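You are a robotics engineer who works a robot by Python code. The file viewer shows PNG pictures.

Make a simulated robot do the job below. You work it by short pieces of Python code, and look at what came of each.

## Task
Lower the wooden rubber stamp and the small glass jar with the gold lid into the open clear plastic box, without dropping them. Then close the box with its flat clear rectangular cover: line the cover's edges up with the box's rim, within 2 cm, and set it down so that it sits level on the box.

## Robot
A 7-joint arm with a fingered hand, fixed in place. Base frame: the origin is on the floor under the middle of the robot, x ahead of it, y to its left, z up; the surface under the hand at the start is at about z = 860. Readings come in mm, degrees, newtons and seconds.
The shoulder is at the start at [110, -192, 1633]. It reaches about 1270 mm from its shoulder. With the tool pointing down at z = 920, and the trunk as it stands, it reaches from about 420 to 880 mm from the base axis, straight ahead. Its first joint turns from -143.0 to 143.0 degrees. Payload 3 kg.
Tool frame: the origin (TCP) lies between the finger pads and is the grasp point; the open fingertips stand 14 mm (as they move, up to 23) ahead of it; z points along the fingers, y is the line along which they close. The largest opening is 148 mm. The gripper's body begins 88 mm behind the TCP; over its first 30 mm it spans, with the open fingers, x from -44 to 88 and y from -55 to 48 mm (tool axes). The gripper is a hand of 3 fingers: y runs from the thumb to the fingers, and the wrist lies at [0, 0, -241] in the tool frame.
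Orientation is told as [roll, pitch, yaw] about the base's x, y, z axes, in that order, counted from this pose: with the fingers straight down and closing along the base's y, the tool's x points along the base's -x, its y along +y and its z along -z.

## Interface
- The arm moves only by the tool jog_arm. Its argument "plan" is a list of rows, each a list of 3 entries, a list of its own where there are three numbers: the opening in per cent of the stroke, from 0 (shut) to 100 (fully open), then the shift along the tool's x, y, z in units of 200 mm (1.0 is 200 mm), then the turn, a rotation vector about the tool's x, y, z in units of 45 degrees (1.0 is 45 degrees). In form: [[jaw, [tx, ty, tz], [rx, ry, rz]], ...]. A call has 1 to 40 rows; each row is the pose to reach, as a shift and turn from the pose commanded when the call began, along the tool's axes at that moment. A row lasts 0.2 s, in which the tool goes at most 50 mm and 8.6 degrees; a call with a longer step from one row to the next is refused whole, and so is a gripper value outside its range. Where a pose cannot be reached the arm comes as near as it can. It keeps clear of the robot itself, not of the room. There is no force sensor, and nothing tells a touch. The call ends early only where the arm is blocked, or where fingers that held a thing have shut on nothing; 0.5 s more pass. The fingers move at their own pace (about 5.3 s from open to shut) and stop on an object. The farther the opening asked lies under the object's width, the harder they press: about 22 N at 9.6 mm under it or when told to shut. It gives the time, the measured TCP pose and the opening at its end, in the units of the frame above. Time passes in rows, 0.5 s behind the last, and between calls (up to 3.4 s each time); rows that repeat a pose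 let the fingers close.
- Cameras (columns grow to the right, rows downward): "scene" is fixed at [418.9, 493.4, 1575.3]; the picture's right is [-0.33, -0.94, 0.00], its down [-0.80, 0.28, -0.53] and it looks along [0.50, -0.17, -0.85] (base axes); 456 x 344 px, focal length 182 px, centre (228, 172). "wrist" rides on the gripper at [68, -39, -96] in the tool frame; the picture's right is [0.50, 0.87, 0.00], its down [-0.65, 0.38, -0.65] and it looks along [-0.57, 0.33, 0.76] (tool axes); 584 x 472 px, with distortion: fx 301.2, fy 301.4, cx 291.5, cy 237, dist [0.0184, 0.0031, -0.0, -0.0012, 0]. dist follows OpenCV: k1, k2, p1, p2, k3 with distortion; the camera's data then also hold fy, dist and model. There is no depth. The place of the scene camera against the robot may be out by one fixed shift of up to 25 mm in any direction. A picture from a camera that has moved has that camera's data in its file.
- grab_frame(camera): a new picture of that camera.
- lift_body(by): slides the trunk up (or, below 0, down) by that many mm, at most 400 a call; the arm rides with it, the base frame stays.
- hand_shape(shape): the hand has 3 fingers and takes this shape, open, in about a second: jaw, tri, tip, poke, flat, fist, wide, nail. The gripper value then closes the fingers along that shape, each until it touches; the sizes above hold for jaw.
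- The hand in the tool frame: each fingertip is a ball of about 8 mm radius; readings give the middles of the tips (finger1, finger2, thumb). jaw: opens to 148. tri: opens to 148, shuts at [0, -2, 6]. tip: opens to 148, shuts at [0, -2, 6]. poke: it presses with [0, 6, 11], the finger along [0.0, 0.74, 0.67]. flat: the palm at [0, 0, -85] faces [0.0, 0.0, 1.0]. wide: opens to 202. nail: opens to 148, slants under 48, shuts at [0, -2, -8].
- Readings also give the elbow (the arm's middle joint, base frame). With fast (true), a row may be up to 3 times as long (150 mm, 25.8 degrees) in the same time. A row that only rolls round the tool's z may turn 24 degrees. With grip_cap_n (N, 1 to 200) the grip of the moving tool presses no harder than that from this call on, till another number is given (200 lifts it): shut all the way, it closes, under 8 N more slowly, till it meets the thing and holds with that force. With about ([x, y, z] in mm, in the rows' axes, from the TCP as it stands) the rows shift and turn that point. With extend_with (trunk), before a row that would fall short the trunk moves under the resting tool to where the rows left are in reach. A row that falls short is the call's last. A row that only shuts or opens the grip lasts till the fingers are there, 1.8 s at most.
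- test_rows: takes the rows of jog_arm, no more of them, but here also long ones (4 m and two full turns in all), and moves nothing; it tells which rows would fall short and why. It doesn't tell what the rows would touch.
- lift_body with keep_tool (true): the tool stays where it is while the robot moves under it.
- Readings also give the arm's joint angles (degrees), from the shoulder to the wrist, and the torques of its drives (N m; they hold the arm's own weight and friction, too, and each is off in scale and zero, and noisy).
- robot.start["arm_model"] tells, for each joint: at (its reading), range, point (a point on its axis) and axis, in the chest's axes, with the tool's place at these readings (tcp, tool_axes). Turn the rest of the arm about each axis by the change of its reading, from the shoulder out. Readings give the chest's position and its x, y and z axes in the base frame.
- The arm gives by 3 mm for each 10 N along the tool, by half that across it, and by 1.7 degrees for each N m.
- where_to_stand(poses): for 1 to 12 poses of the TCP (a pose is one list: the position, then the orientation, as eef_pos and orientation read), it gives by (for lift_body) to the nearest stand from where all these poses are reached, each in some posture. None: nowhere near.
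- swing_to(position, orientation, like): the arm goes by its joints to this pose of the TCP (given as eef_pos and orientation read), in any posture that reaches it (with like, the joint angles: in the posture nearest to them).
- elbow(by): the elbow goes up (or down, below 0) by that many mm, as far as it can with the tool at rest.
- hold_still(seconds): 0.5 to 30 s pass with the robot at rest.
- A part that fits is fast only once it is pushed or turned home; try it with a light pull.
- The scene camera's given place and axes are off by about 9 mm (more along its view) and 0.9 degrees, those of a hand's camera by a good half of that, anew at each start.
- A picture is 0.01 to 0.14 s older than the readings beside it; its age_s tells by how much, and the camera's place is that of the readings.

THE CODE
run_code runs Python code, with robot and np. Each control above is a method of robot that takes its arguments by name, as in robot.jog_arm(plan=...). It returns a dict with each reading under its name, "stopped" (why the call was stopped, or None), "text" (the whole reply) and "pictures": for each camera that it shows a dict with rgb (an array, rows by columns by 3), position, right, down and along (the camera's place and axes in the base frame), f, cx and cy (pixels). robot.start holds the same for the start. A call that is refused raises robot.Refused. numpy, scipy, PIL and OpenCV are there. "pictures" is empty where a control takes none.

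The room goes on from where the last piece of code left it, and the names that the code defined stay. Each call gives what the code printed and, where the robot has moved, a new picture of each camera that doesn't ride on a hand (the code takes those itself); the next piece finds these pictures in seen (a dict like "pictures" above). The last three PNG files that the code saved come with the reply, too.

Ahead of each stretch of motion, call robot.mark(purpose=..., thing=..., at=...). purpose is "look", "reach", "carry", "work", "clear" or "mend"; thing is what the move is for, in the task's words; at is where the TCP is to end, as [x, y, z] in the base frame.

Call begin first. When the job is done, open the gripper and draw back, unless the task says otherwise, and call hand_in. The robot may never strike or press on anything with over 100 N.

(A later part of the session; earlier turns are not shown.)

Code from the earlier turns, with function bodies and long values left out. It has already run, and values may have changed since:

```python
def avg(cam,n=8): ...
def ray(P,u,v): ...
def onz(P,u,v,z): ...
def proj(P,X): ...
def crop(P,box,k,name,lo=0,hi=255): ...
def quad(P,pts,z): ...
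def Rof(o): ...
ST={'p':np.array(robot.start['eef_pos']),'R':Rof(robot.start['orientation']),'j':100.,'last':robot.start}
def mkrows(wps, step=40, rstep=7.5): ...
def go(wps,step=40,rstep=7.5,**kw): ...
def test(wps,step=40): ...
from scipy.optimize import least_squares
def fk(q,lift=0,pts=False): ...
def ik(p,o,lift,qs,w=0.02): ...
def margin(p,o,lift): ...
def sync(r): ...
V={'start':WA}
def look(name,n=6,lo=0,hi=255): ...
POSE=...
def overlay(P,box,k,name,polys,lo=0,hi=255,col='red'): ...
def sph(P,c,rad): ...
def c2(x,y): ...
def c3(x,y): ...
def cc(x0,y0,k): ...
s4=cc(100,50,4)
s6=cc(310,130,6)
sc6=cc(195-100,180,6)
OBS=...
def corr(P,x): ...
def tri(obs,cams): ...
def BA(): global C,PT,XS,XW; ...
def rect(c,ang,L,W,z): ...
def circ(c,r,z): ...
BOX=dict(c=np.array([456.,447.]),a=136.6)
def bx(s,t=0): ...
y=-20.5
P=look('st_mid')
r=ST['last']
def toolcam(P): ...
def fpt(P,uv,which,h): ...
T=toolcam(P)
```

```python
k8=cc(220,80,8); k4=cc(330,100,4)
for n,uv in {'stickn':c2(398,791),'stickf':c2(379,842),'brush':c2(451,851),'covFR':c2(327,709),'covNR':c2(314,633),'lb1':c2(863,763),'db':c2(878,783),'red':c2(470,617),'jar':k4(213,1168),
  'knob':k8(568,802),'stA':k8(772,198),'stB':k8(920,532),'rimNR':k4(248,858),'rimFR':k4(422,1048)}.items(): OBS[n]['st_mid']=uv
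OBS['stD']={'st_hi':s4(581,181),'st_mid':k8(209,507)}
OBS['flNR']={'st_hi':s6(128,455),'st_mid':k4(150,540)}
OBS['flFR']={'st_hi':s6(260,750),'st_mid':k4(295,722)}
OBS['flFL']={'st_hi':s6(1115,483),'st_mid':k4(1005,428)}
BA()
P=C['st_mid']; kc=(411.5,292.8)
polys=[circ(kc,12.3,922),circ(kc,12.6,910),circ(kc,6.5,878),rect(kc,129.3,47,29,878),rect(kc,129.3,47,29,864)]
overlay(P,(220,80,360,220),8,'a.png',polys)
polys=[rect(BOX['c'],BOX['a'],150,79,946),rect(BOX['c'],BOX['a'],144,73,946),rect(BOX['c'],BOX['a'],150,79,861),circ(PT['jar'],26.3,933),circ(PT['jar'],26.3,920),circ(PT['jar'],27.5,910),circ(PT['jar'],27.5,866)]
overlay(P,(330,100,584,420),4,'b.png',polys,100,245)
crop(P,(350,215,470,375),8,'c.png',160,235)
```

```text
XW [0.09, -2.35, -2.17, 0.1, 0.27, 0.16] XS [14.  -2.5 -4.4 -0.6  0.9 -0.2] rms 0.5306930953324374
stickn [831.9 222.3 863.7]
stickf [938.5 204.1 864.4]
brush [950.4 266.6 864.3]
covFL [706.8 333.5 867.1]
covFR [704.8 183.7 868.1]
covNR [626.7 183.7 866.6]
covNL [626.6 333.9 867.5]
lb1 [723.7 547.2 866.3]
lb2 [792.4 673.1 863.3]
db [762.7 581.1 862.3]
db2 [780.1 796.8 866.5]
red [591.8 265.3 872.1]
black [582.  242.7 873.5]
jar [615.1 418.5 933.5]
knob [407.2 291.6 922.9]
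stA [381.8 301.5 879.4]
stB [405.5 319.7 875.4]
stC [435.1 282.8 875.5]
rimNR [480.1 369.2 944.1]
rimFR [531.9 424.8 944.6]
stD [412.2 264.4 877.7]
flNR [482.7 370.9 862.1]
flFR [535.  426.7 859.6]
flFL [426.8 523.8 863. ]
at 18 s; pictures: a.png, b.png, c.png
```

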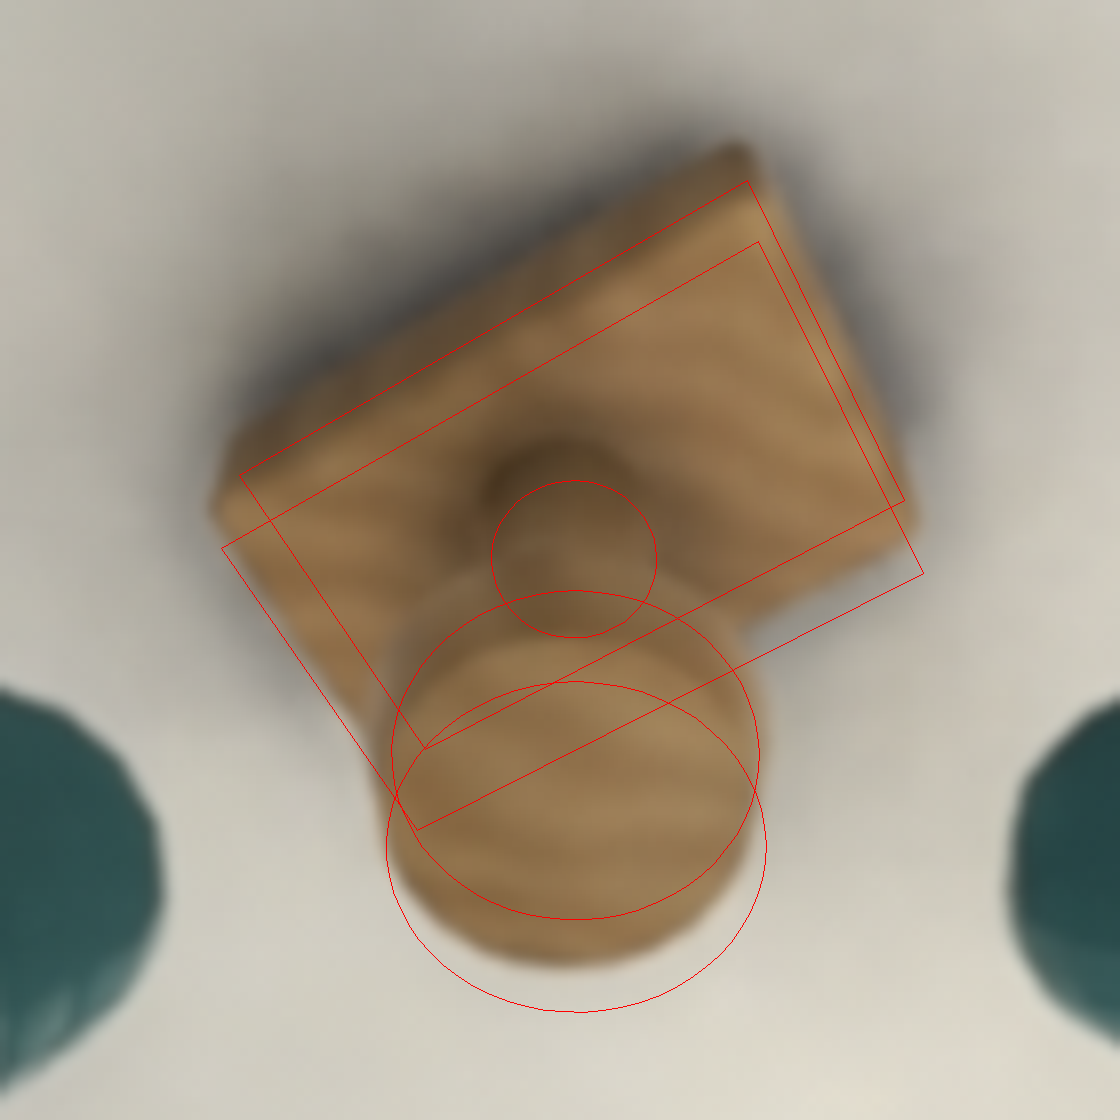

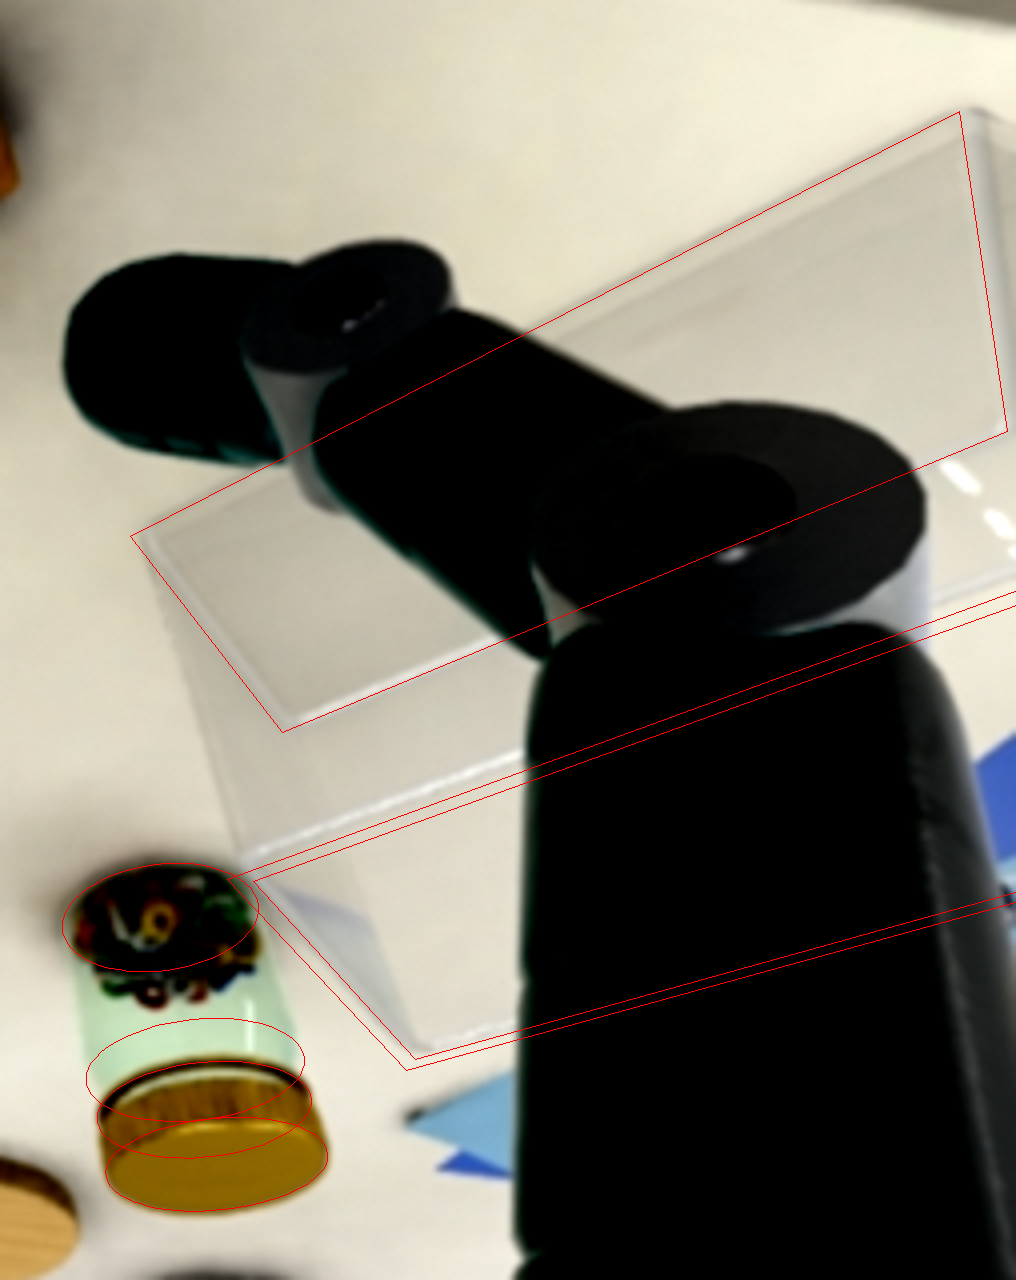

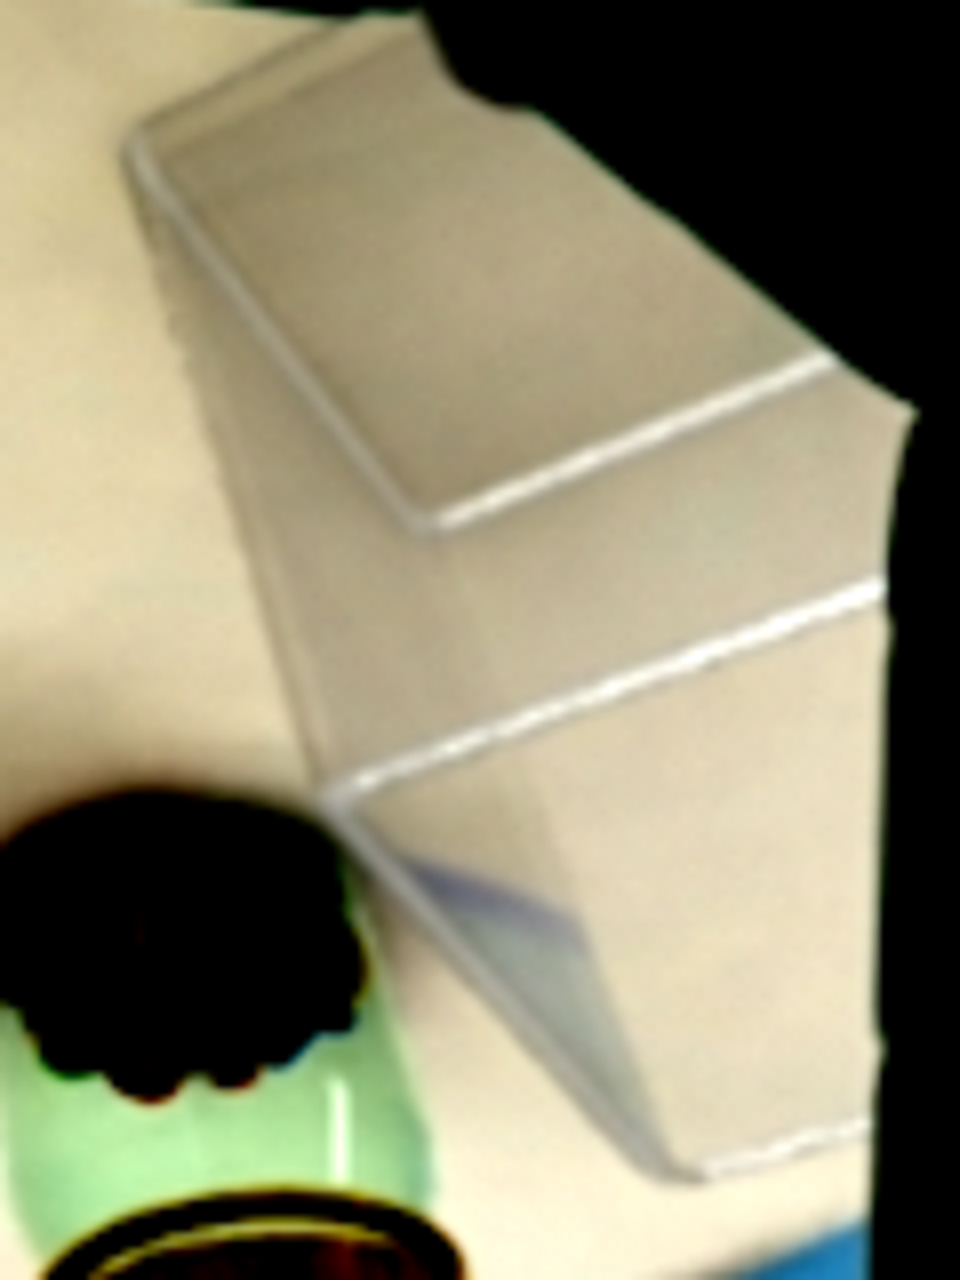

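```python
robot.mark(purpose='reach',thing='wooden rubber stamp',at=[409.3,292.6,924])
g=[409.3,292.6,924]
r=go([(g,[0,0,39.3],26),(g,[0,0,39.3],0)],grip_cap_n=10)
P=look('st_grip'); C['st_grip']=corr(P,XW); POSE['st_grip']=(np.array(r['eef_pos']),Rof(r['orientation']))
```

```text
t: 22.1
eef_pos: [408.2, 291.8, 922.7]
orientation: [0.2, -0.1, 39.4]
gripper_width: 20.7
shape: jaw
fingertips: [[13.5, 7.3, 4.5], [-16.3, 10.8, 6.4], [0.2, -17.8, 6.5]]
joint angles: [-81.5, 5.9, 31.2, 23.9, 64.1, -36.6, -42.7]
joint torques: [-0.52, 15.12, 4.5, 2.56, 0.0, 0.14, 0.0]
elbow: [393.6, 28.6, 1199.2]
joints allow a turn about the tool's z of: [210.0, -130.0]
trunk travel left (down, up): [-751.0, 139.0]
chest position: [1.1, -0.6, 1549.2]
chest axes: [[1.0, 0.0, -0.001], [0.0, 1.0, 0.0002], [0.001, -0.0002, 1.0]]
at 22 s; pictures: scene, w_st_grip.png
```

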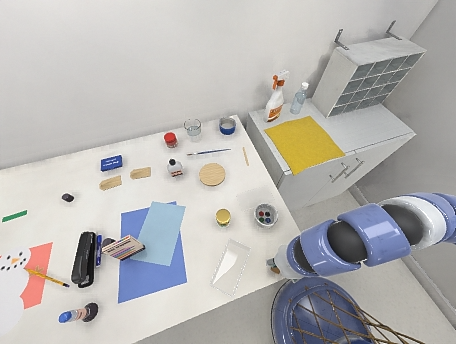

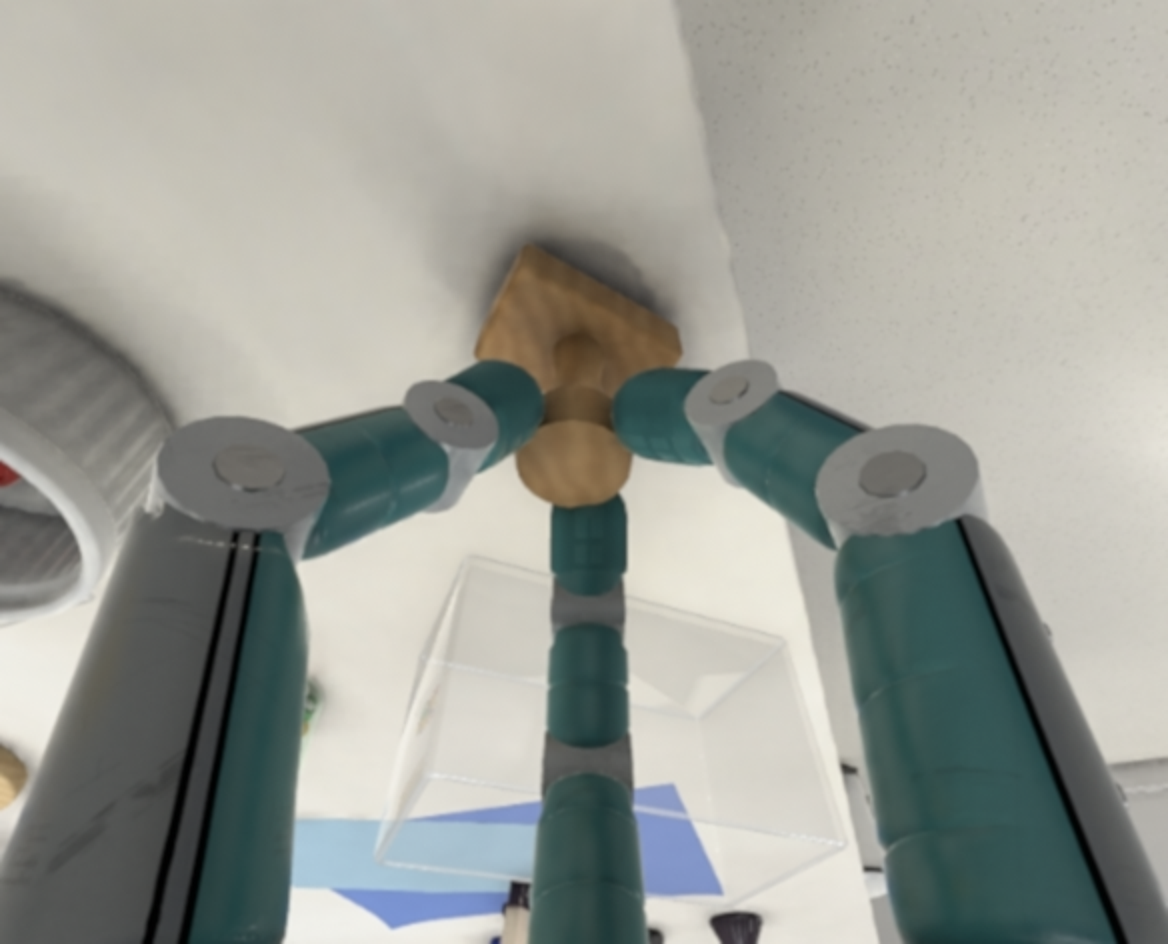

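```python
P=V['st_grip']
crop(P,(180,265,440,465),5,'a.png',130,225)
crop(P,(195,110,395,270),6,'b.png')
for h in (8.5,):
  for nm,w,pp,dd in (('t','t',(250,468),(454,411)),('1','1',(891,474),(729,389))):
    a=fpt(P,c2(*pp),w,h+.5); b=fpt(P,c2(*dd),w,h); print(nm,a,b,np.linalg.norm(a-b).round(1))
for k,(p,R) in POSE.items():
    Pk=V[k]; print(k,R.T@(Pk['position']-p))
```

```text
t [ 52.3 -38.5] [30.2 -9.6] 36.4
1 [ 50.2 -38.8] [34.9 -6.5] 35.7
start [ 68.5 -39.5 -95.2]
mid [ 68.  -39.9 -97. ]
st_hi [ 69.2 -39.9 -96.2]
st_mid [ 68.7 -40.8 -95.6]
st_grip [ 67.7 -38.5 -97.6]
at 22 s; pictures: a.png, b.png
```

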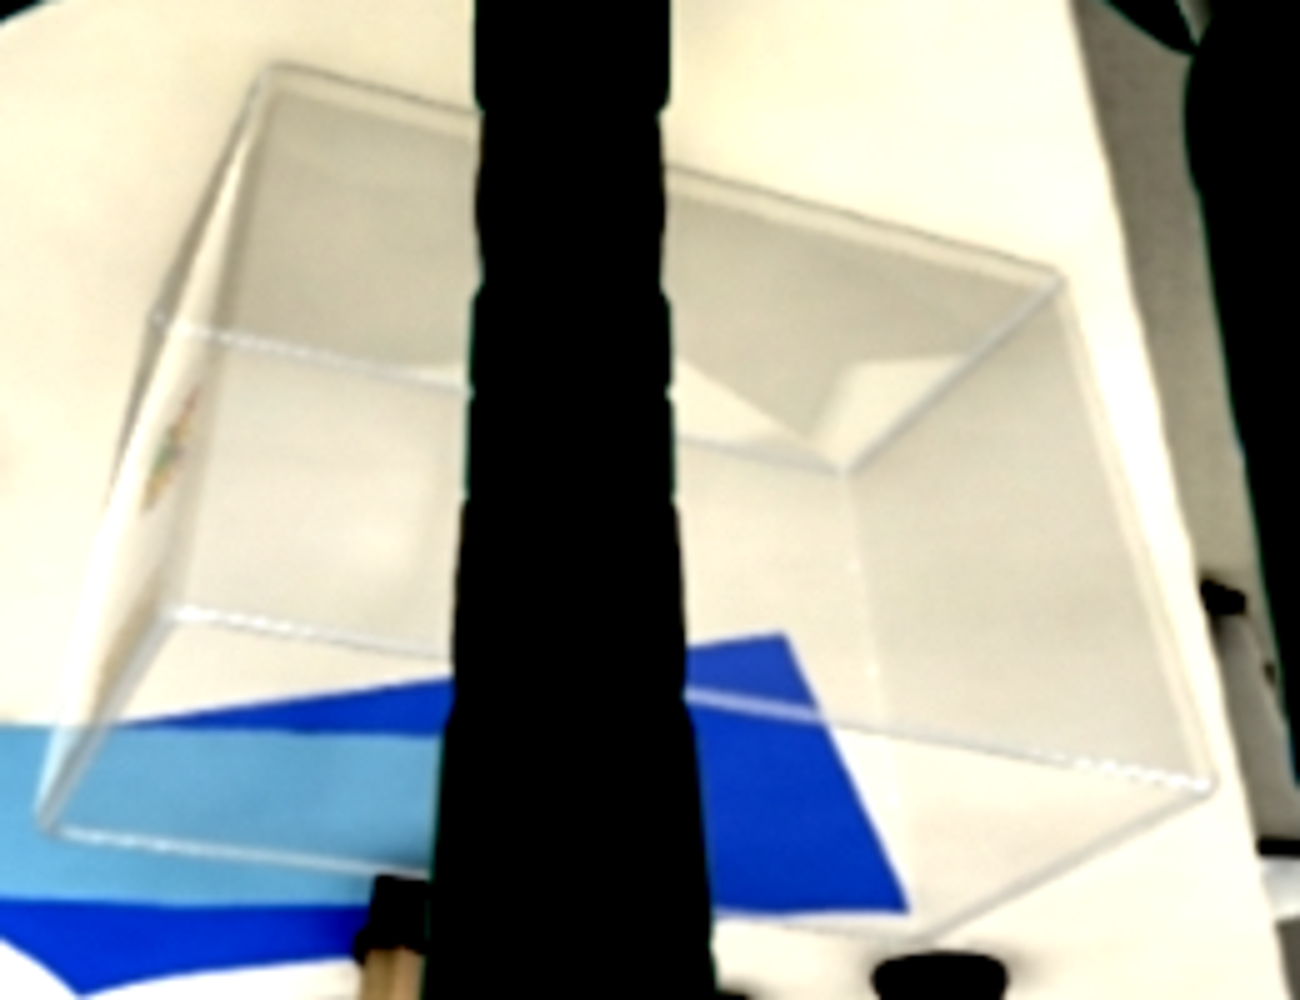

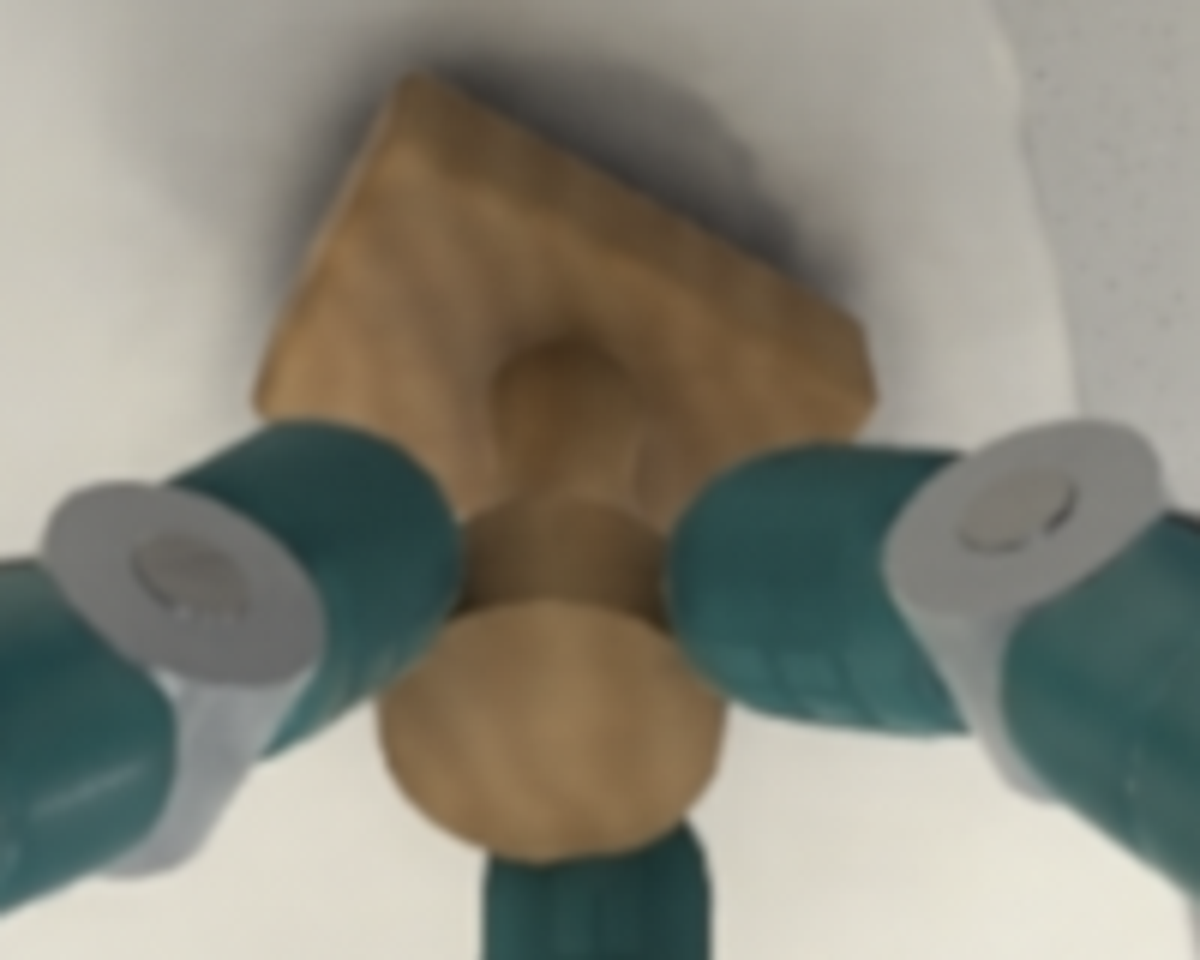

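```python
g5=cc(180,265,5)
for n,uv in {'rimNR':g5(172,610),'rimFR':g5(45,830),'flNR':g5(270,80),'flFR':g5(157,318),'flFL':g5(845,472),'db2':g5(80,997)}.items(): OBS[n]['st_grip']=uv
OBS['db3']={'st_grip':g5(783,630),'scene':c3(563,846)}
OBS['db4']={'st_grip':g5(912,912),'scene':c3(354,911)}
OBS['rimNL']={'st_grip':g5(1212,787),'scene':sc6(830,700)}
OBS['rimFL']={'st_grip':g5(925,940),'scene':sc6(691,628)}
OBS['flNL']={'st_grip':g5(1060,282),'st_mid':k4(972,125)}
PINS=[('t',(38,451),(90,263),(82.8,5.9)),('1',(1135,450),(1070,268),(82.9,6.4)),('t',(140,454),(377,385),(33.4,5.6)),('1',(1015,455),(828,351),(33.2,5.3)),('t',(250,468),(454,411),(17.8,6.5)),('1',(891,474),(729,389),(15.35,4.5))]
SG={'NR':(-1,1),'FR':(-1,-1),'NL':(1,1),'FL':(1,-1)}
def BA2(boxviews=None,show=True):
    global XW,XS,C,PT,BP
    names=[n for n in OBS if n[:2] not in('ri','fl')]; bn=[n for n in OBS if n not in names]; vs=[k for k in V if not k.startswith('scene')]
    X0=np.array([tri(OBS[n],V) for n in names]); o=12+7+7; o2=o+6*len(vs)
    def cams(x): return {k:(corr(P,x[6:12]) if k.startswith('scene') else corr(corr(P,x[:6]),x[o+6*vs.index(k):o+6*vs.index(k)+6])) for k,P in V.items()}
    def f(x):
        global XW
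        XW=x[:6]; C=cams(x); res=[]; pts={n:x[o2+3*i:o2+3*i+3] for i,n in enumerate(names)}
        cx,cy,a,L,W,zt,zf=x[12:19]; u=np.array([np.cos(np.radians(a)),np.sin(np.radians(a))]); v=np.array([-u[1],u[0]])
        for n in bn:
            i,j=SG[n[-2:]]; pts[n]=np.r_[np.array([cx,cy])+i*L/2*u+j*W/2*v,zt if n[0]=='r' else zf]
        for k in V:
            ns=[n for n in OBS if k in OBS[n]]
            if ns: res+=list(((proj(C[k],np.array([pts[n] for n in ns]))-np.array([OBS[n][k] for n in ns]))/.6).ravel())
        h,L1,L2,L3,r0,z0,h2=x[19:26]
        for w,pp,dd,tip in PINS:
            A=fpt(V['mid'],c2(*pp),w,h2); B=fpt(V['mid'],c2(*dd),w,h)
            res+=[(np.linalg.norm(B-tip)-L3)/.5,(np.linalg.norm(A-B)-L2)/.4,(np.linalg.norm(A-[r0,z0])-L1)/.4]
        e=x[o:o2].reshape(-1,6)
        return np.r_[res,x[:3]/3.5,x[3:6]/.4,x[6:9]/15,x[9:12]/.8,(e[:,:3]/.7).ravel(),(e[:,3:]/.15).ravel(),(h-9)/1,(h2-9.5)/1,(r0-37)/3,(z0+94)/5]
    r=least_squares(f,np.r_[np.zeros(12),455,447,136.6,147,76,944,863,9,54,34,23,37,-94,9.5,np.zeros(6*len(vs)),X0.ravel()],loss='soft_l1',max_nfev=25)
    x=r.x; XW,XS=x[:6],x[6:12]; C=cams(x); PT={n:x[o2+3*i:o2+3*i+3] for i,n in enumerate(names)}; BP=x[12:19]
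    sd=np.sqrt(np.diag(np.linalg.inv(r.jac.T@r.jac)))
    print('XW',XW.round(2).tolist(),sd[:6].round(2).tolist(),'XS',XS,'rms',np.sqrt(np.mean(r.fun**2))); print('box',BP,sd[12:19],'finger',x[19:26]); print(x[o:o2].reshape(-1,6))
    if show:
        for n in names: print(n,PT[n])
BA2()
for w,pp,dd,tip in PINS: print(w,fpt(V['mid'],c2(*pp),w,9.5),fpt(V['mid'],c2(*dd),w,9),tip)
```

```text
XW [-0.71, -2.59, 5.65, -0.24, 0.33, 0.02] [0.48, 1.73, 3.17, 0.23, 0.21, 0.12] XS [14.7 -2.7 -6.5 -0.2 -0.   0.1] rms 1.1642223999050212
box [460.4 453.2 136.7 148.9  76.6 936.3 853.9] [1.7 2.2 0.3 1.5 0.9 3.5 3.8] finger [  8.6  55.8  33.5  20.2  35.8 -92.    9.5]
[[-0.3  0.4  0.1 -0.3 -0.1 -0. ]
 [-0.3  2.   0.2 -0.2  0.   0.3]
 [ 0.5  0.1  0.   0.1  0.1 -0.1]
 [ 1.8 -1.2 -0.8  0.   0.1 -0. ]
 [-1.2 -0.4  1.2  0.4 -0.1  0.1]]
stickn [842.2 225.7 858.2]
stickf [949.  207.7 859.8]
brush [961.2 270.6 859.8]
covFL [716.8 337.4 860.2]
covFR [714.7 186.2 861.4]
covNR [636.1 185.9 859.1]
covNL [637.2 338.4 860.1]
lb1 [738.8 558.9 856.3]
lb2 [812.8 692.2 850.7]
db [778.8 593.7 852.4]
db2 [799.4 818.6 854.5]
red [601.  268.3 863.8]
black [591.  245.6 865.7]
jar [624.8 424.2 926.2]
knob [417.4 294.9 905.5]
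stA [395.3 308.6 834.3]
stB [419.4 327.9 841.7]
stC [456.3 287.5 831.5]
stD [417.6 266.4 870.8]
db3 [467.9 611.1 850.8]
db4 [483.3 837.1 854.1]
t [ 65.2 -44.7] [ 77.3 -14. ] (82.8, 5.9)
1 [ 65.6 -44.8] [ 76.7 -14.1] (82.9, 6.4)
t [ 58.6 -41.1] [ 40.9 -13.4] (33.4, 5.6)
1 [ 57.5 -40.6] [47.6 -9.1] (33.2, 5.3)
t [ 49.3 -37.8] [ 29.1 -11.6] (17.8, 6.5)
1 [ 46.3 -37.2] [32.1 -7.5] (15.35, 4.5)
at 22 s; pictures: none, as the robot has not moved
```

```python
import time
def proj(P,X):
    X=np.atleast_2d(X)-np.array(P['position']); z=X@P['along']; x=X@P['right']/z; y=X@P['down']/z
    k1,k2,p1,p2,k3=P.get('dist',np.zeros(5)); r2=x*x+y*y; s=1+k1*r2+k2*r2*r2
    return np.c_[P['cx']+P['f']*(x*s+2*p1*x*y+p2*(r2+2*x*x)),P['cy']+P.get('fy',P['f'])*(y*s+p1*(r2+2*y*y)+2*p2*x*y)]
def BA2(usepins=1,show=True):
    global XW,XS,C,PT,BP
    names=[n for n in OBS if n[:2] not in('ri','fl')]; bn=[n for n in OBS if n not in names]; vs=[k for k in V if not k.startswith('scene')]
    X0=np.array([tri(OBS[n],V) for n in names]); o=12+7+7; o2=o+6*len(vs); lab=[]
    def cams(x): return {k:(corr(P,x[6:12]) if k.startswith('scene') else corr(corr(P,x[:6]),x[o+6*vs.index(k):o+6*vs.index(k)+6])) for k,P in V.items()}
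    def f(x):
        global XW
        XW=x[:6]; C=cams(x); res=[]; pts={n:x[o2+3*i:o2+3*i+3] for i,n in enumerate(names)}; lab.clear()
        cx,cy,a,L,W,zt,zf=x[12:19]; u=np.array([np.cos(np.radians(a)),np.sin(np.radians(a))]); v=np.array([-u[1],u[0]])
        for n in bn:
            i,j=SG[n[-2:]]; pts[n]=np.r_[np.array([cx,cy])+i*L/2*u+j*W/2*v,zt if n[0]=='r' else zf]
        for k in V:
            ns=[n for n in OBS if k in OBS[n]]
            if ns: res+=list(((proj(C[k],np.array([pts[n] for n in ns]))-np.array([OBS[n][k] for n in ns]))/.6).ravel()); lab.extend([(k,n) for n in ns for _ in (0,1)])
        h,L1,L2,L3,r0,z0,h2=x[19:26]
        for w,pp,dd,tip in PINS:
            A=fpt(V['mid'],c2(*pp),w,h2); B=fpt(V['mid'],c2(*dd),w,h)
            res+=[usepins*(np.linalg.norm(B-tip)-L3)/.7,usepins*(np.linalg.norm(A-B)-L2)/.4,usepins*(np.linalg.norm(A-[r0,z0])-L1)/.4]; lab.extend([('pin',w,tip,i) for i in (3,2,1)])
        e=x[o:o2].reshape(-1,6)
        return np.r_[res,x[:3]/3.5,x[3:6]/.4,x[6:9]/15,x[9:12]/.8,(e[:,:3]/.7).ravel(),(e[:,3:]/.15).ravel(),(h-9)/1,(h2-9.5)/1,(r0-37)/3,(z0+94)/5]
    r=least_squares(f,np.r_[np.zeros(12),455,447,136.6,147,76,944,863,9,54,34,23,37,-94,9.5,np.zeros(6*len(vs)),X0.ravel()],x_scale='jac',max_nfev=25)
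    x=r.x; XW,XS=x[:6],x[6:12]; C=cams(x); PT={n:x[o2+3*i:o2+3*i+3] for i,n in enumerate(names)}; BP=x[12:19]
    sd=np.sqrt(np.diag(np.linalg.inv(r.jac.T@r.jac)))
    print('XW',XW.round(2).tolist(),sd[:6].round(2).tolist(),'XS',XS,'rms',np.sqrt(np.mean(r.fun**2))); print('box',BP,sd[12:19],'finger',x[19:26]); print(x[o:o2].reshape(-1,6))
    print([(l,round(e,1)) for l,e in zip(lab,r.fun) if abs(e)>1.5])
    if show: print({n:PT[n].round(1).tolist() for n in names})
BA2(.01); BA2(1)
for w,pp,dd,tip in PINS: print(w,fpt(V['mid'],c2(*pp),w,9.5),fpt(V['mid'],c2(*dd),w,9),tip)
```

```text
XW [-1.76, 1.0, 1.16, 0.24, 0.33, 0.11] [1.17, 2.42, 2.68, 0.16, 0.17, 0.14] XS [15.9 -5.2 -1.8 -0.6  0.7 -0.3] rms 0.561912469354539
box [457.  445.4 136.6 144.4  73.9 944.9 865.1] [1.3 1.6 0.2 1.  0.6 3.5 3.7] finger [  9.   52.9  33.5  24.6  37.  -94.    9.5]
[[-0.  -0.  -0.   0.   0.  -0. ]
 [-0.1  0.   0.2 -0.  -0.   0.1]
 [-0.1 -0.1 -0.  -0.  -0.  -0. ]
 [ 0.1  0.2 -0.4 -0.   0.1  0. ]
 [ 0.  -0.1  0.3  0.1 -0.   0. ]]
[(('st_mid', 'rimFR'), np.float64(-2.6)), (('st_mid', 'flFR'), np.float64(1.5)), (('st_mid', 'flFL'), np.float64(2.4)), (('st_mid', 'flNL'), np.float64(-2.1)), (('st_grip', 'flNR'), np.float64(-2.0)), (('st_grip', 'flFR'), np.float64(2.1))]
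{'stickn': [835.6, 222.7, 863.1], 'stickf': [942.2, 204.6, 863.4], 'brush': [954.0, 267.1, 863.4], 'covFL': [710.3, 333.4, 866.7], 'covFR': [709.2, 183.9, 867.4], 'covNR': [631.2, 183.8, 866.0], 'covNL': [631.2, 334.1, 866.3], 'lb1': [727.8, 547.3, 865.5], 'lb2': [797.2, 674.0, 861.3], 'db': [766.7, 581.1, 861.5], 'db2': [784.5, 797.9, 864.2], 'red': [596.2, 265.3, 871.6], 'black': [586.5, 242.7, 872.7], 'jar': [619.5, 418.4, 933.0], 'knob': [411.4, 291.0, 923.8], 'stA': [386.3, 300.9, 879.6], 'stB': [409.7, 319.1, 876.1], 'stC': [439.7, 282.5, 875.0], 'stD': [416.1, 264.0, 879.1], 'db3': [463.7, 597.5, 862.1], 'db4': [478.7, 818.9, 864.1]}
XW [-0.85, -0.76, 2.29, 0.25, 0.39, 0.04] [0.38, 1.38, 2.16, 0.15, 0.15, 0.09] XS [15.  -3.8 -0.8 -0.7  0.7 -0.3] rms 0.5762522439517438
box [455.9 446.1 136.7 144.7  74.  942.7 862.7] [1.  1.2 0.2 0.9 0.6 2.5 2.6] finger [  8.8  55.1  34.1  22.   36.5 -93.5   9.4]
[[ 0.1  0.1  0.  -0.   0.  -0. ]
 [-0.  -0.   0.2  0.  -0.   0.1]
 [-0.3 -0.2 -0.1  0.  -0.1 -0. ]
 [-0.2  0.1 -0.5 -0.   0.1  0. ]
 [ 0.   0.2  0.5  0.1 -0.   0. ]]
[(('st_mid', 'rimFR'), np.float64(-2.7)), (('st_mid', 'flFR'), np.float64(1.5)), (('st_mid', 'flFL'), np.float64(2.5)), (('st_mid', 'flNL'), np.float64(-2.1)), (('st_grip', 'flNR'), np.float64(-1.9)), (('st_grip', 'flFR'), np.float64(2.2))]
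{'stickn': [834.6, 223.7, 861.0], 'stickf': [941.3, 205.8, 861.3], 'brush': [953.0, 268.3, 861.2], 'covFL': [709.1, 334.2, 864.8], 'covFR': [708.3, 184.8, 865.4], 'covNR': [630.3, 184.6, 864.0], 'covNL': [630.1, 334.9, 864.3], 'lb1': [726.5, 548.3, 863.3], 'lb2': [795.7, 675.1, 859.1], 'db': [765.4, 582.2, 859.2], 'db2': [782.9, 798.8, 862.1], 'red': [595.2, 266.1, 869.6], 'black': [585.6, 243.4, 870.7], 'jar': [618.3, 419.2, 930.9], 'knob': [410.4, 291.5, 921.8], 'stA': [385.3, 301.3, 877.6], 'stB': [408.6, 319.6, 874.0], 'stC': [438.6, 283.0, 873.1], 'stD': [415.2, 264.5, 877.1], 'db3': [462.4, 598.3, 859.9], 'db4': [477.1, 819.8, 861.9]}
t [ 66.3 -47.3] [ 78.9 -15.7] (82.8, 5.9)
1 [ 66.7 -47.5] [ 78.3 -15.9] (82.9, 6.4)
t [ 59.6 -43.6] [ 41.7 -15. ] (33.4, 5.6)
1 [ 58.5 -43.1] [ 48.5 -10.6] (33.2, 5.3)
t [ 50.1 -40.2] [ 29.6 -13.1] (17.8, 6.5)
1 [ 47.1 -39.5] [32.7 -8.9] (15.35, 4.5)
at 22 s; pictures: none, as the robot has not moved
```

```python
BOX=dict(c=np.array([456.,446.]),a=136.7)
def shot(name,**k):
    P=look(name,**k); C[name]=corr(P,XW); r=ST['last']; POSE[name]=(np.array(r['eef_pos']),Rof(r['orientation'])); return C[name]
robot.mark(purpose='carry',thing='wooden rubber stamp',at=[*bx(26,-6.3).tolist(),928])
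wp=[([409.3,292.6,940],[0,0,38],0),([412,305,990],[0,0,18],0),([421,355,1024],[0,0,-10],0),([*bx(26,-5),1018],[0,0,-43.3],0)]
t=robot.test_rows(plan=mkrows(wp,30)[0])['text']; print(t)
if t.startswith('every'):
    r=go(wp,30)
    P=shot('st_over')
    overlay(P,(100,20,480,400),3,'a.png',[rect(BOX['c'],BOX['a'],144.7,74,942.7),rect(BOX['c'],BOX['a'],144.7,74,862.7)],80,240)
```

```text
every row is in reach
fingertips at the last pose, as now bent (base frame): [[435.0, 482.0, 1013.0], [459.0, 463.0, 1012.0], [427.0, 454.0, 1012.0]]
t: 26.1
eef_pos: [438.8, 465.7, 1017.4]
orientation: [0.2, -0.2, -42.8]
gripper_width: 19.3
shape: jaw
fingertips: [[11.9, 7.4, 5.4], [-17.5, 10.4, 6.0], [0.2, -17.8, 6.5]]
joint angles: [-103.5, 18.1, 29.4, 10.6, 31.5, -36.2, 14.3]
joint torques: [-0.68, 17.51, 4.94, 4.26, 0.0, 0.11, -0.02]
elbow: [309.2, 234.0, 1300.9]
joints allow a turn about the tool's z of: [170.0, -190.0]
trunk travel left (down, up): [-751.0, 139.0]
chest position: [0.8, 0.8, 1547.6]
chest axes: [[1.0, 0.0, -0.0008], [0.0, 1.0, -0.0005], [0.0008, 0.0005, 1.0]]
at 26 s; pictures: scene, w_st_over.png, a.png
```

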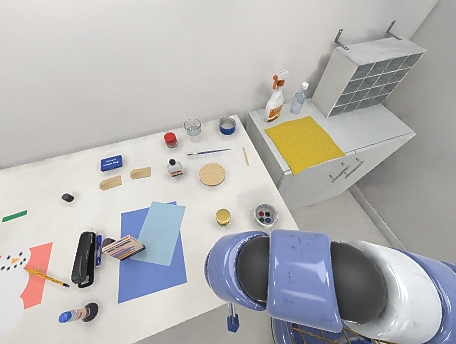

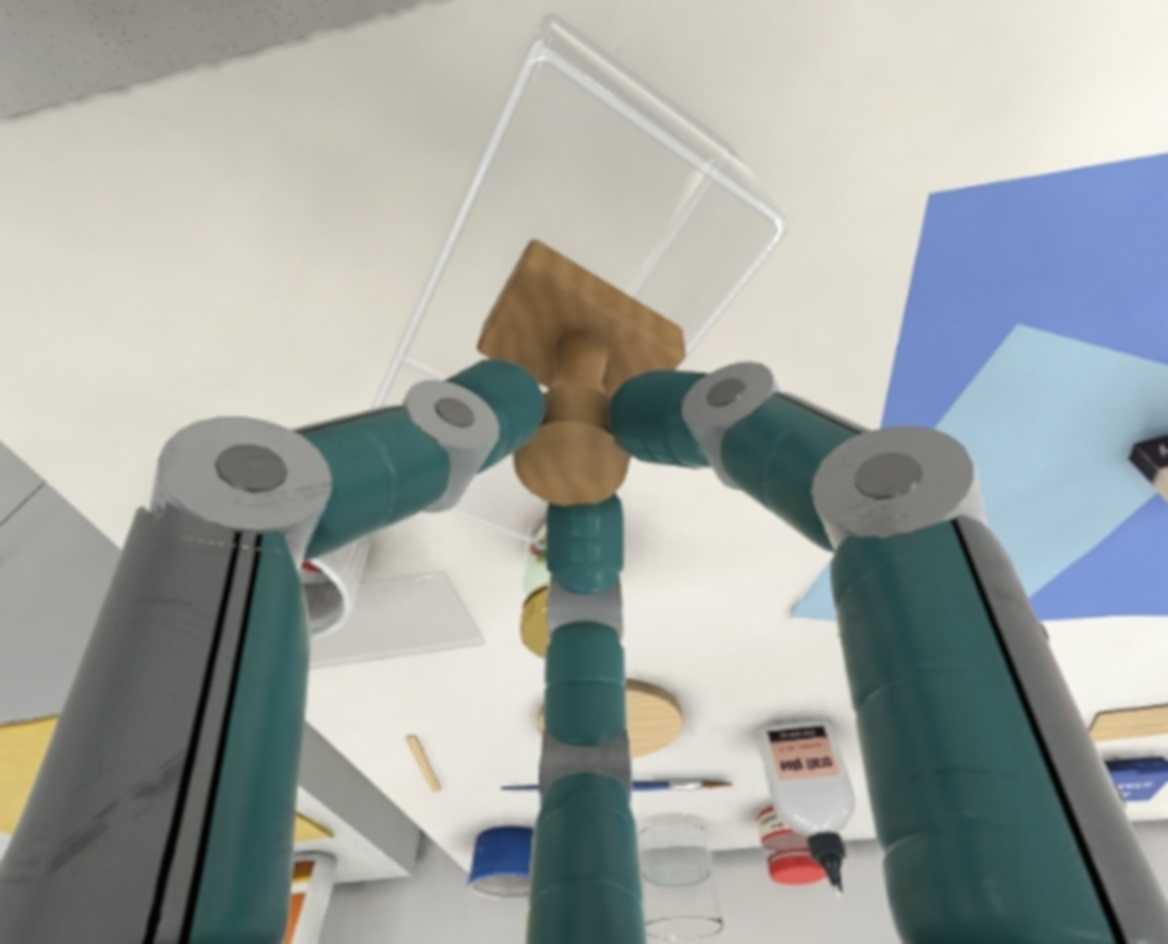

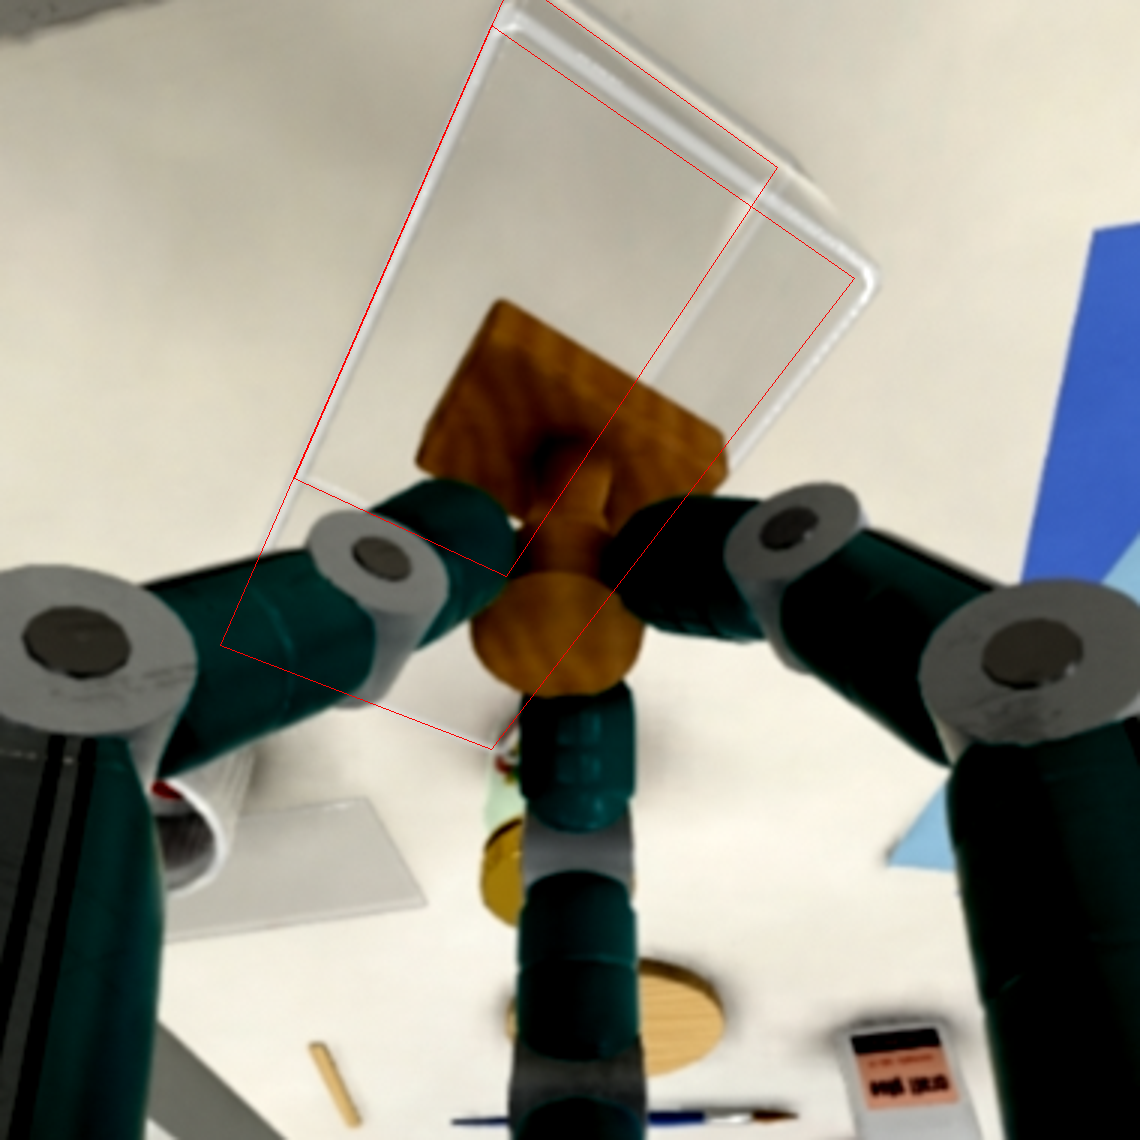

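```python
for n,uv in {'stickn':c2(411,737),'stickf':c2(438,790),'brush':c2(500,788),'covNL':c2(444,572),'covFL':c2(486,643),'lb1':c2(791,616),'db3':c2(929,194),'rimNL':c2(538,48),'rimFL':c2(786,224),'rimFR':c2(534,542),'flNR':c2(402,360)}.items(): OBS[n]['st_over']=uv
BA2(1)
BOX=dict(c=BP[:2].copy(),a=BP[2]); P=C['st_over']
overlay(P,(220,0,410,190),7,'a.png',[rect(BOX['c'],BOX['a'],BP[3],BP[4],BP[5])],150,235)
def tob(X):
    a=np.radians(BOX['a']); d=np.array(X)[...,:2]-BOX['c']; return np.stack([d@[np.cos(a),np.sin(a)],d@[-np.sin(a),np.cos(a)]],-1)
from scipy.ndimage import map_coordinates
def prof(P,pts):
    uv=proj(P,pts); return map_coordinates(P['rgb'].mean(2),[uv[:,1],uv[:,0]],order=3)
for t0 in (37,-37):
    ts=t0+np.arange(-4,4.1,.5); print(ts); print(np.mean([prof(P,np.array([[*bx(s,t),BP[5]] for t in ts])) for s in np.arange(30,60,1.)],0).round())
ss=72.5+np.arange(-4,4.1,.5); print(ss); print(np.mean([prof(P,np.array([[*bx(s,t),BP[5]] for s in ss])) for t in np.arange(-10,25,1.)],0).round())
print('stamp top corners',tob([onz(P,*c2(*q),1018-47) for q in ((531,262),(477,347),(686,355))]), tob(ST['p']))
```

```text
XW [-0.89, -0.82, 2.35, 0.14, 0.44, 0.05] [0.36, 1.38, 2.1, 0.12, 0.12, 0.09] XS [11.4 -6.4 -2.6 -0.8  0.8 -0.4] rms 0.6210176878461529
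box [456.6 448.3 136.7 146.2  75.1 942.4 861.8] [0.8 0.6 0.1 0.5 0.4 2.4 2.4] finger [  8.7  55.   34.   22.1  36.6 -93.5   9.4]
[[ 0.   0.2  0.1 -0.1 -0.  -0. ]
 [ 0.1  0.1  0.1 -0.   0.   0.1]
 [-0.2  0.1 -0.4  0.   0.   0.1]
 [ 0.1  0.1 -0.9  0.   0.2  0.1]
 [ 0.   0.1  0.3  0.1 -0.1 -0. ]
 [-0.2 -0.4  1.   0.  -0.1 -0.1]]
[(('st_hi', 'flNR'), np.float64(-1.5)), (('st_mid', 'rimNR'), np.float64(1.6)), (('st_mid', 'rimFR'), np.float64(-2.5)), (('st_mid', 'flFR'), np.float64(1.8)), (('st_mid', 'flFL'), np.float64(2.5)), (('st_mid', 'flNL'), np.float64(-1.7)), (('st_mid', 'flNL'), np.float64(-1.6)), (('st_grip', 'flNR'), np.float64(-2.0)), (('st_grip', 'flFR'), np.float64(2.3)), (('st_over', 'flNR'), np.float64(-1.6))]
{'stickn': [835.8, 224.7, 860.7], 'stickf': [942.8, 206.9, 861.1], 'brush': [954.0, 269.2, 861.3], 'covFL': [710.1, 335.5, 864.3], 'covFR': [708.9, 185.7, 865.2], 'covNR': [630.9, 185.3, 863.8], 'covNL': [630.3, 335.7, 864.5], 'lb1': [725.7, 548.5, 864.9], 'lb2': [796.0, 676.5, 860.3], 'db': [765.7, 583.6, 860.1], 'db2': [783.6, 800.7, 863.4], 'red': [595.7, 266.9, 869.5], 'black': [586.0, 244.2, 870.7], 'jar': [618.5, 420.1, 931.4], 'knob': [410.7, 292.2, 921.1], 'stA': [385.5, 302.2, 876.6], 'stB': [409.0, 320.5, 873.2], 'stC': [438.9, 283.8, 872.8], 'stD': [415.6, 265.1, 876.0], 'db3': [463.3, 601.3, 859.7], 'db4': [477.4, 822.3, 862.6]}
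[33.  33.5 34.  34.5 35.  35.5 36.  36.5 37.  37.5 38.  38.5 39.  39.5 40.  40.5 41. ]
[189. 189. 189. 188. 188. 188. 189. 186. 186. 198. 212. 217. 209. 194. 187. 187. 188.]
[-41.  -40.5 -40.  -39.5 -39.  -38.5 -38.  -37.5 -37.  -36.5 -36.  -35.5 -35.  -34.5 -34.  -33.5 -33. ]
[215. 213. 209. 209. 215. 219. 218. 212. 205. 199. 197. 195. 194. 192. 191. 189. 188.]
[68.5 69.  69.5 70.  70.5 71.  71.5 72.  72.5 73.  73.5 74.  74.5 75.  75.5 76.  76.5]
[189. 189. 189. 189. 189. 188. 185. 190. 203. 208. 207. 201. 187. 178. 178. 180. 185.]
stamp top corners [[ 39.7  20.6]
 [ 12.8  22.4]
 [ 38.4 -25.7]] [24.9 -2.9]
at 26 s; pictures: a.png
```

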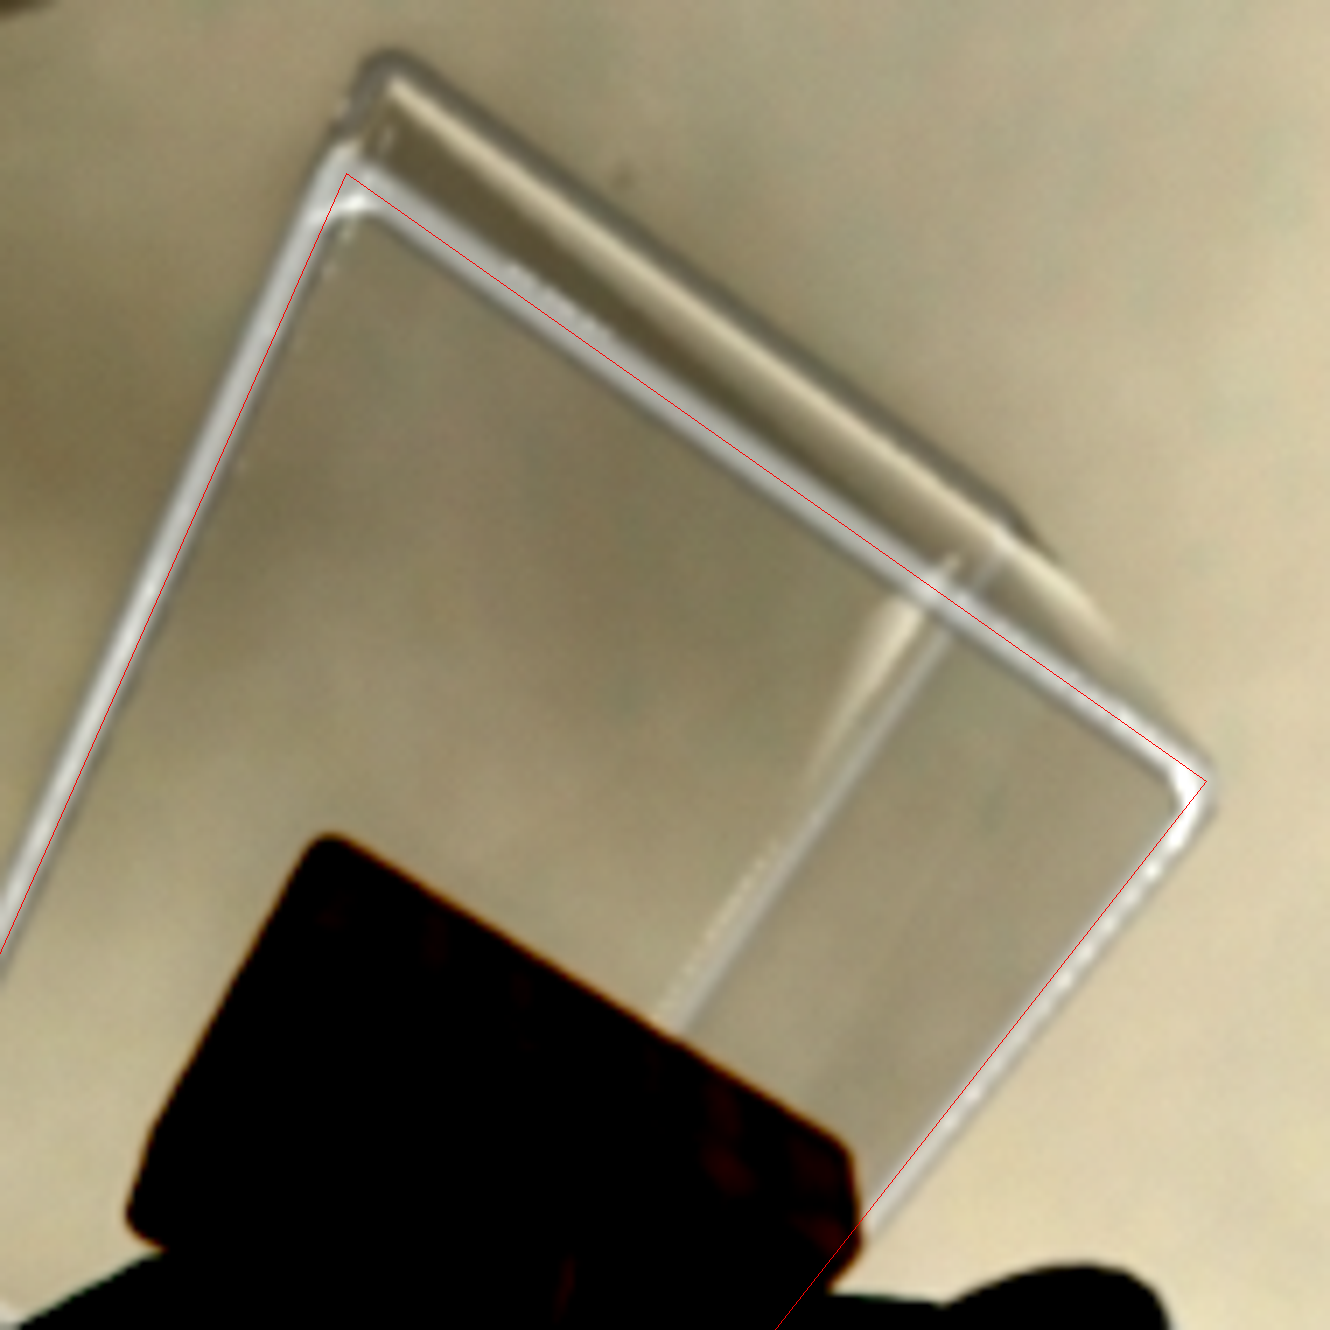

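```python
robot.mark(purpose='carry',thing='wooden rubber stamp',at=[*bx(27,-6).tolist(),926.5])
r=go([([*bx(27,-6),945],[0,0,-43.3],0,20),([*bx(27,-6),926.5],[0,0,-43.3],0,5)])
P=shot('st_in')
overlay(P,(100,0,500,340),3,'a.png',[rect(BOX['c'],BOX['a'],146.4,76.7,BP[5]),rect(BOX['c'],BOX['a'],145,74.7,BP[6])],80,240)
```

```text
t: 28.1
eef_pos: [440.4, 469.9, 928.0]
orientation: [0.2, -0.2, -42.8]
gripper_width: 20.6
shape: jaw
fingertips: [[13.1, 7.6, 5.2], [-17.5, 10.4, 6.0], [-0.4, -18.5, 6.0]]
joint angles: [-102.2, 19.4, 25.6, 5.9, 24.1, -30.7, 9.6]
joint torques: [0.57, 15.92, 3.95, 2.27, -0.08, -0.53, -0.03]
elbow: [297.2, 252.5, 1271.5]
joints allow a turn about the tool's z of: [170.0, -190.0]
trunk travel left (down, up): [-751.0, 139.0]
chest position: [1.2, 1.5, 1550.8]
chest axes: [[1.0, 0.0, -0.0007], [0.0, 1.0, -0.0006], [0.0007, 0.0006, 1.0]]
at 28 s; pictures: scene, w_st_in.png, a.png
```

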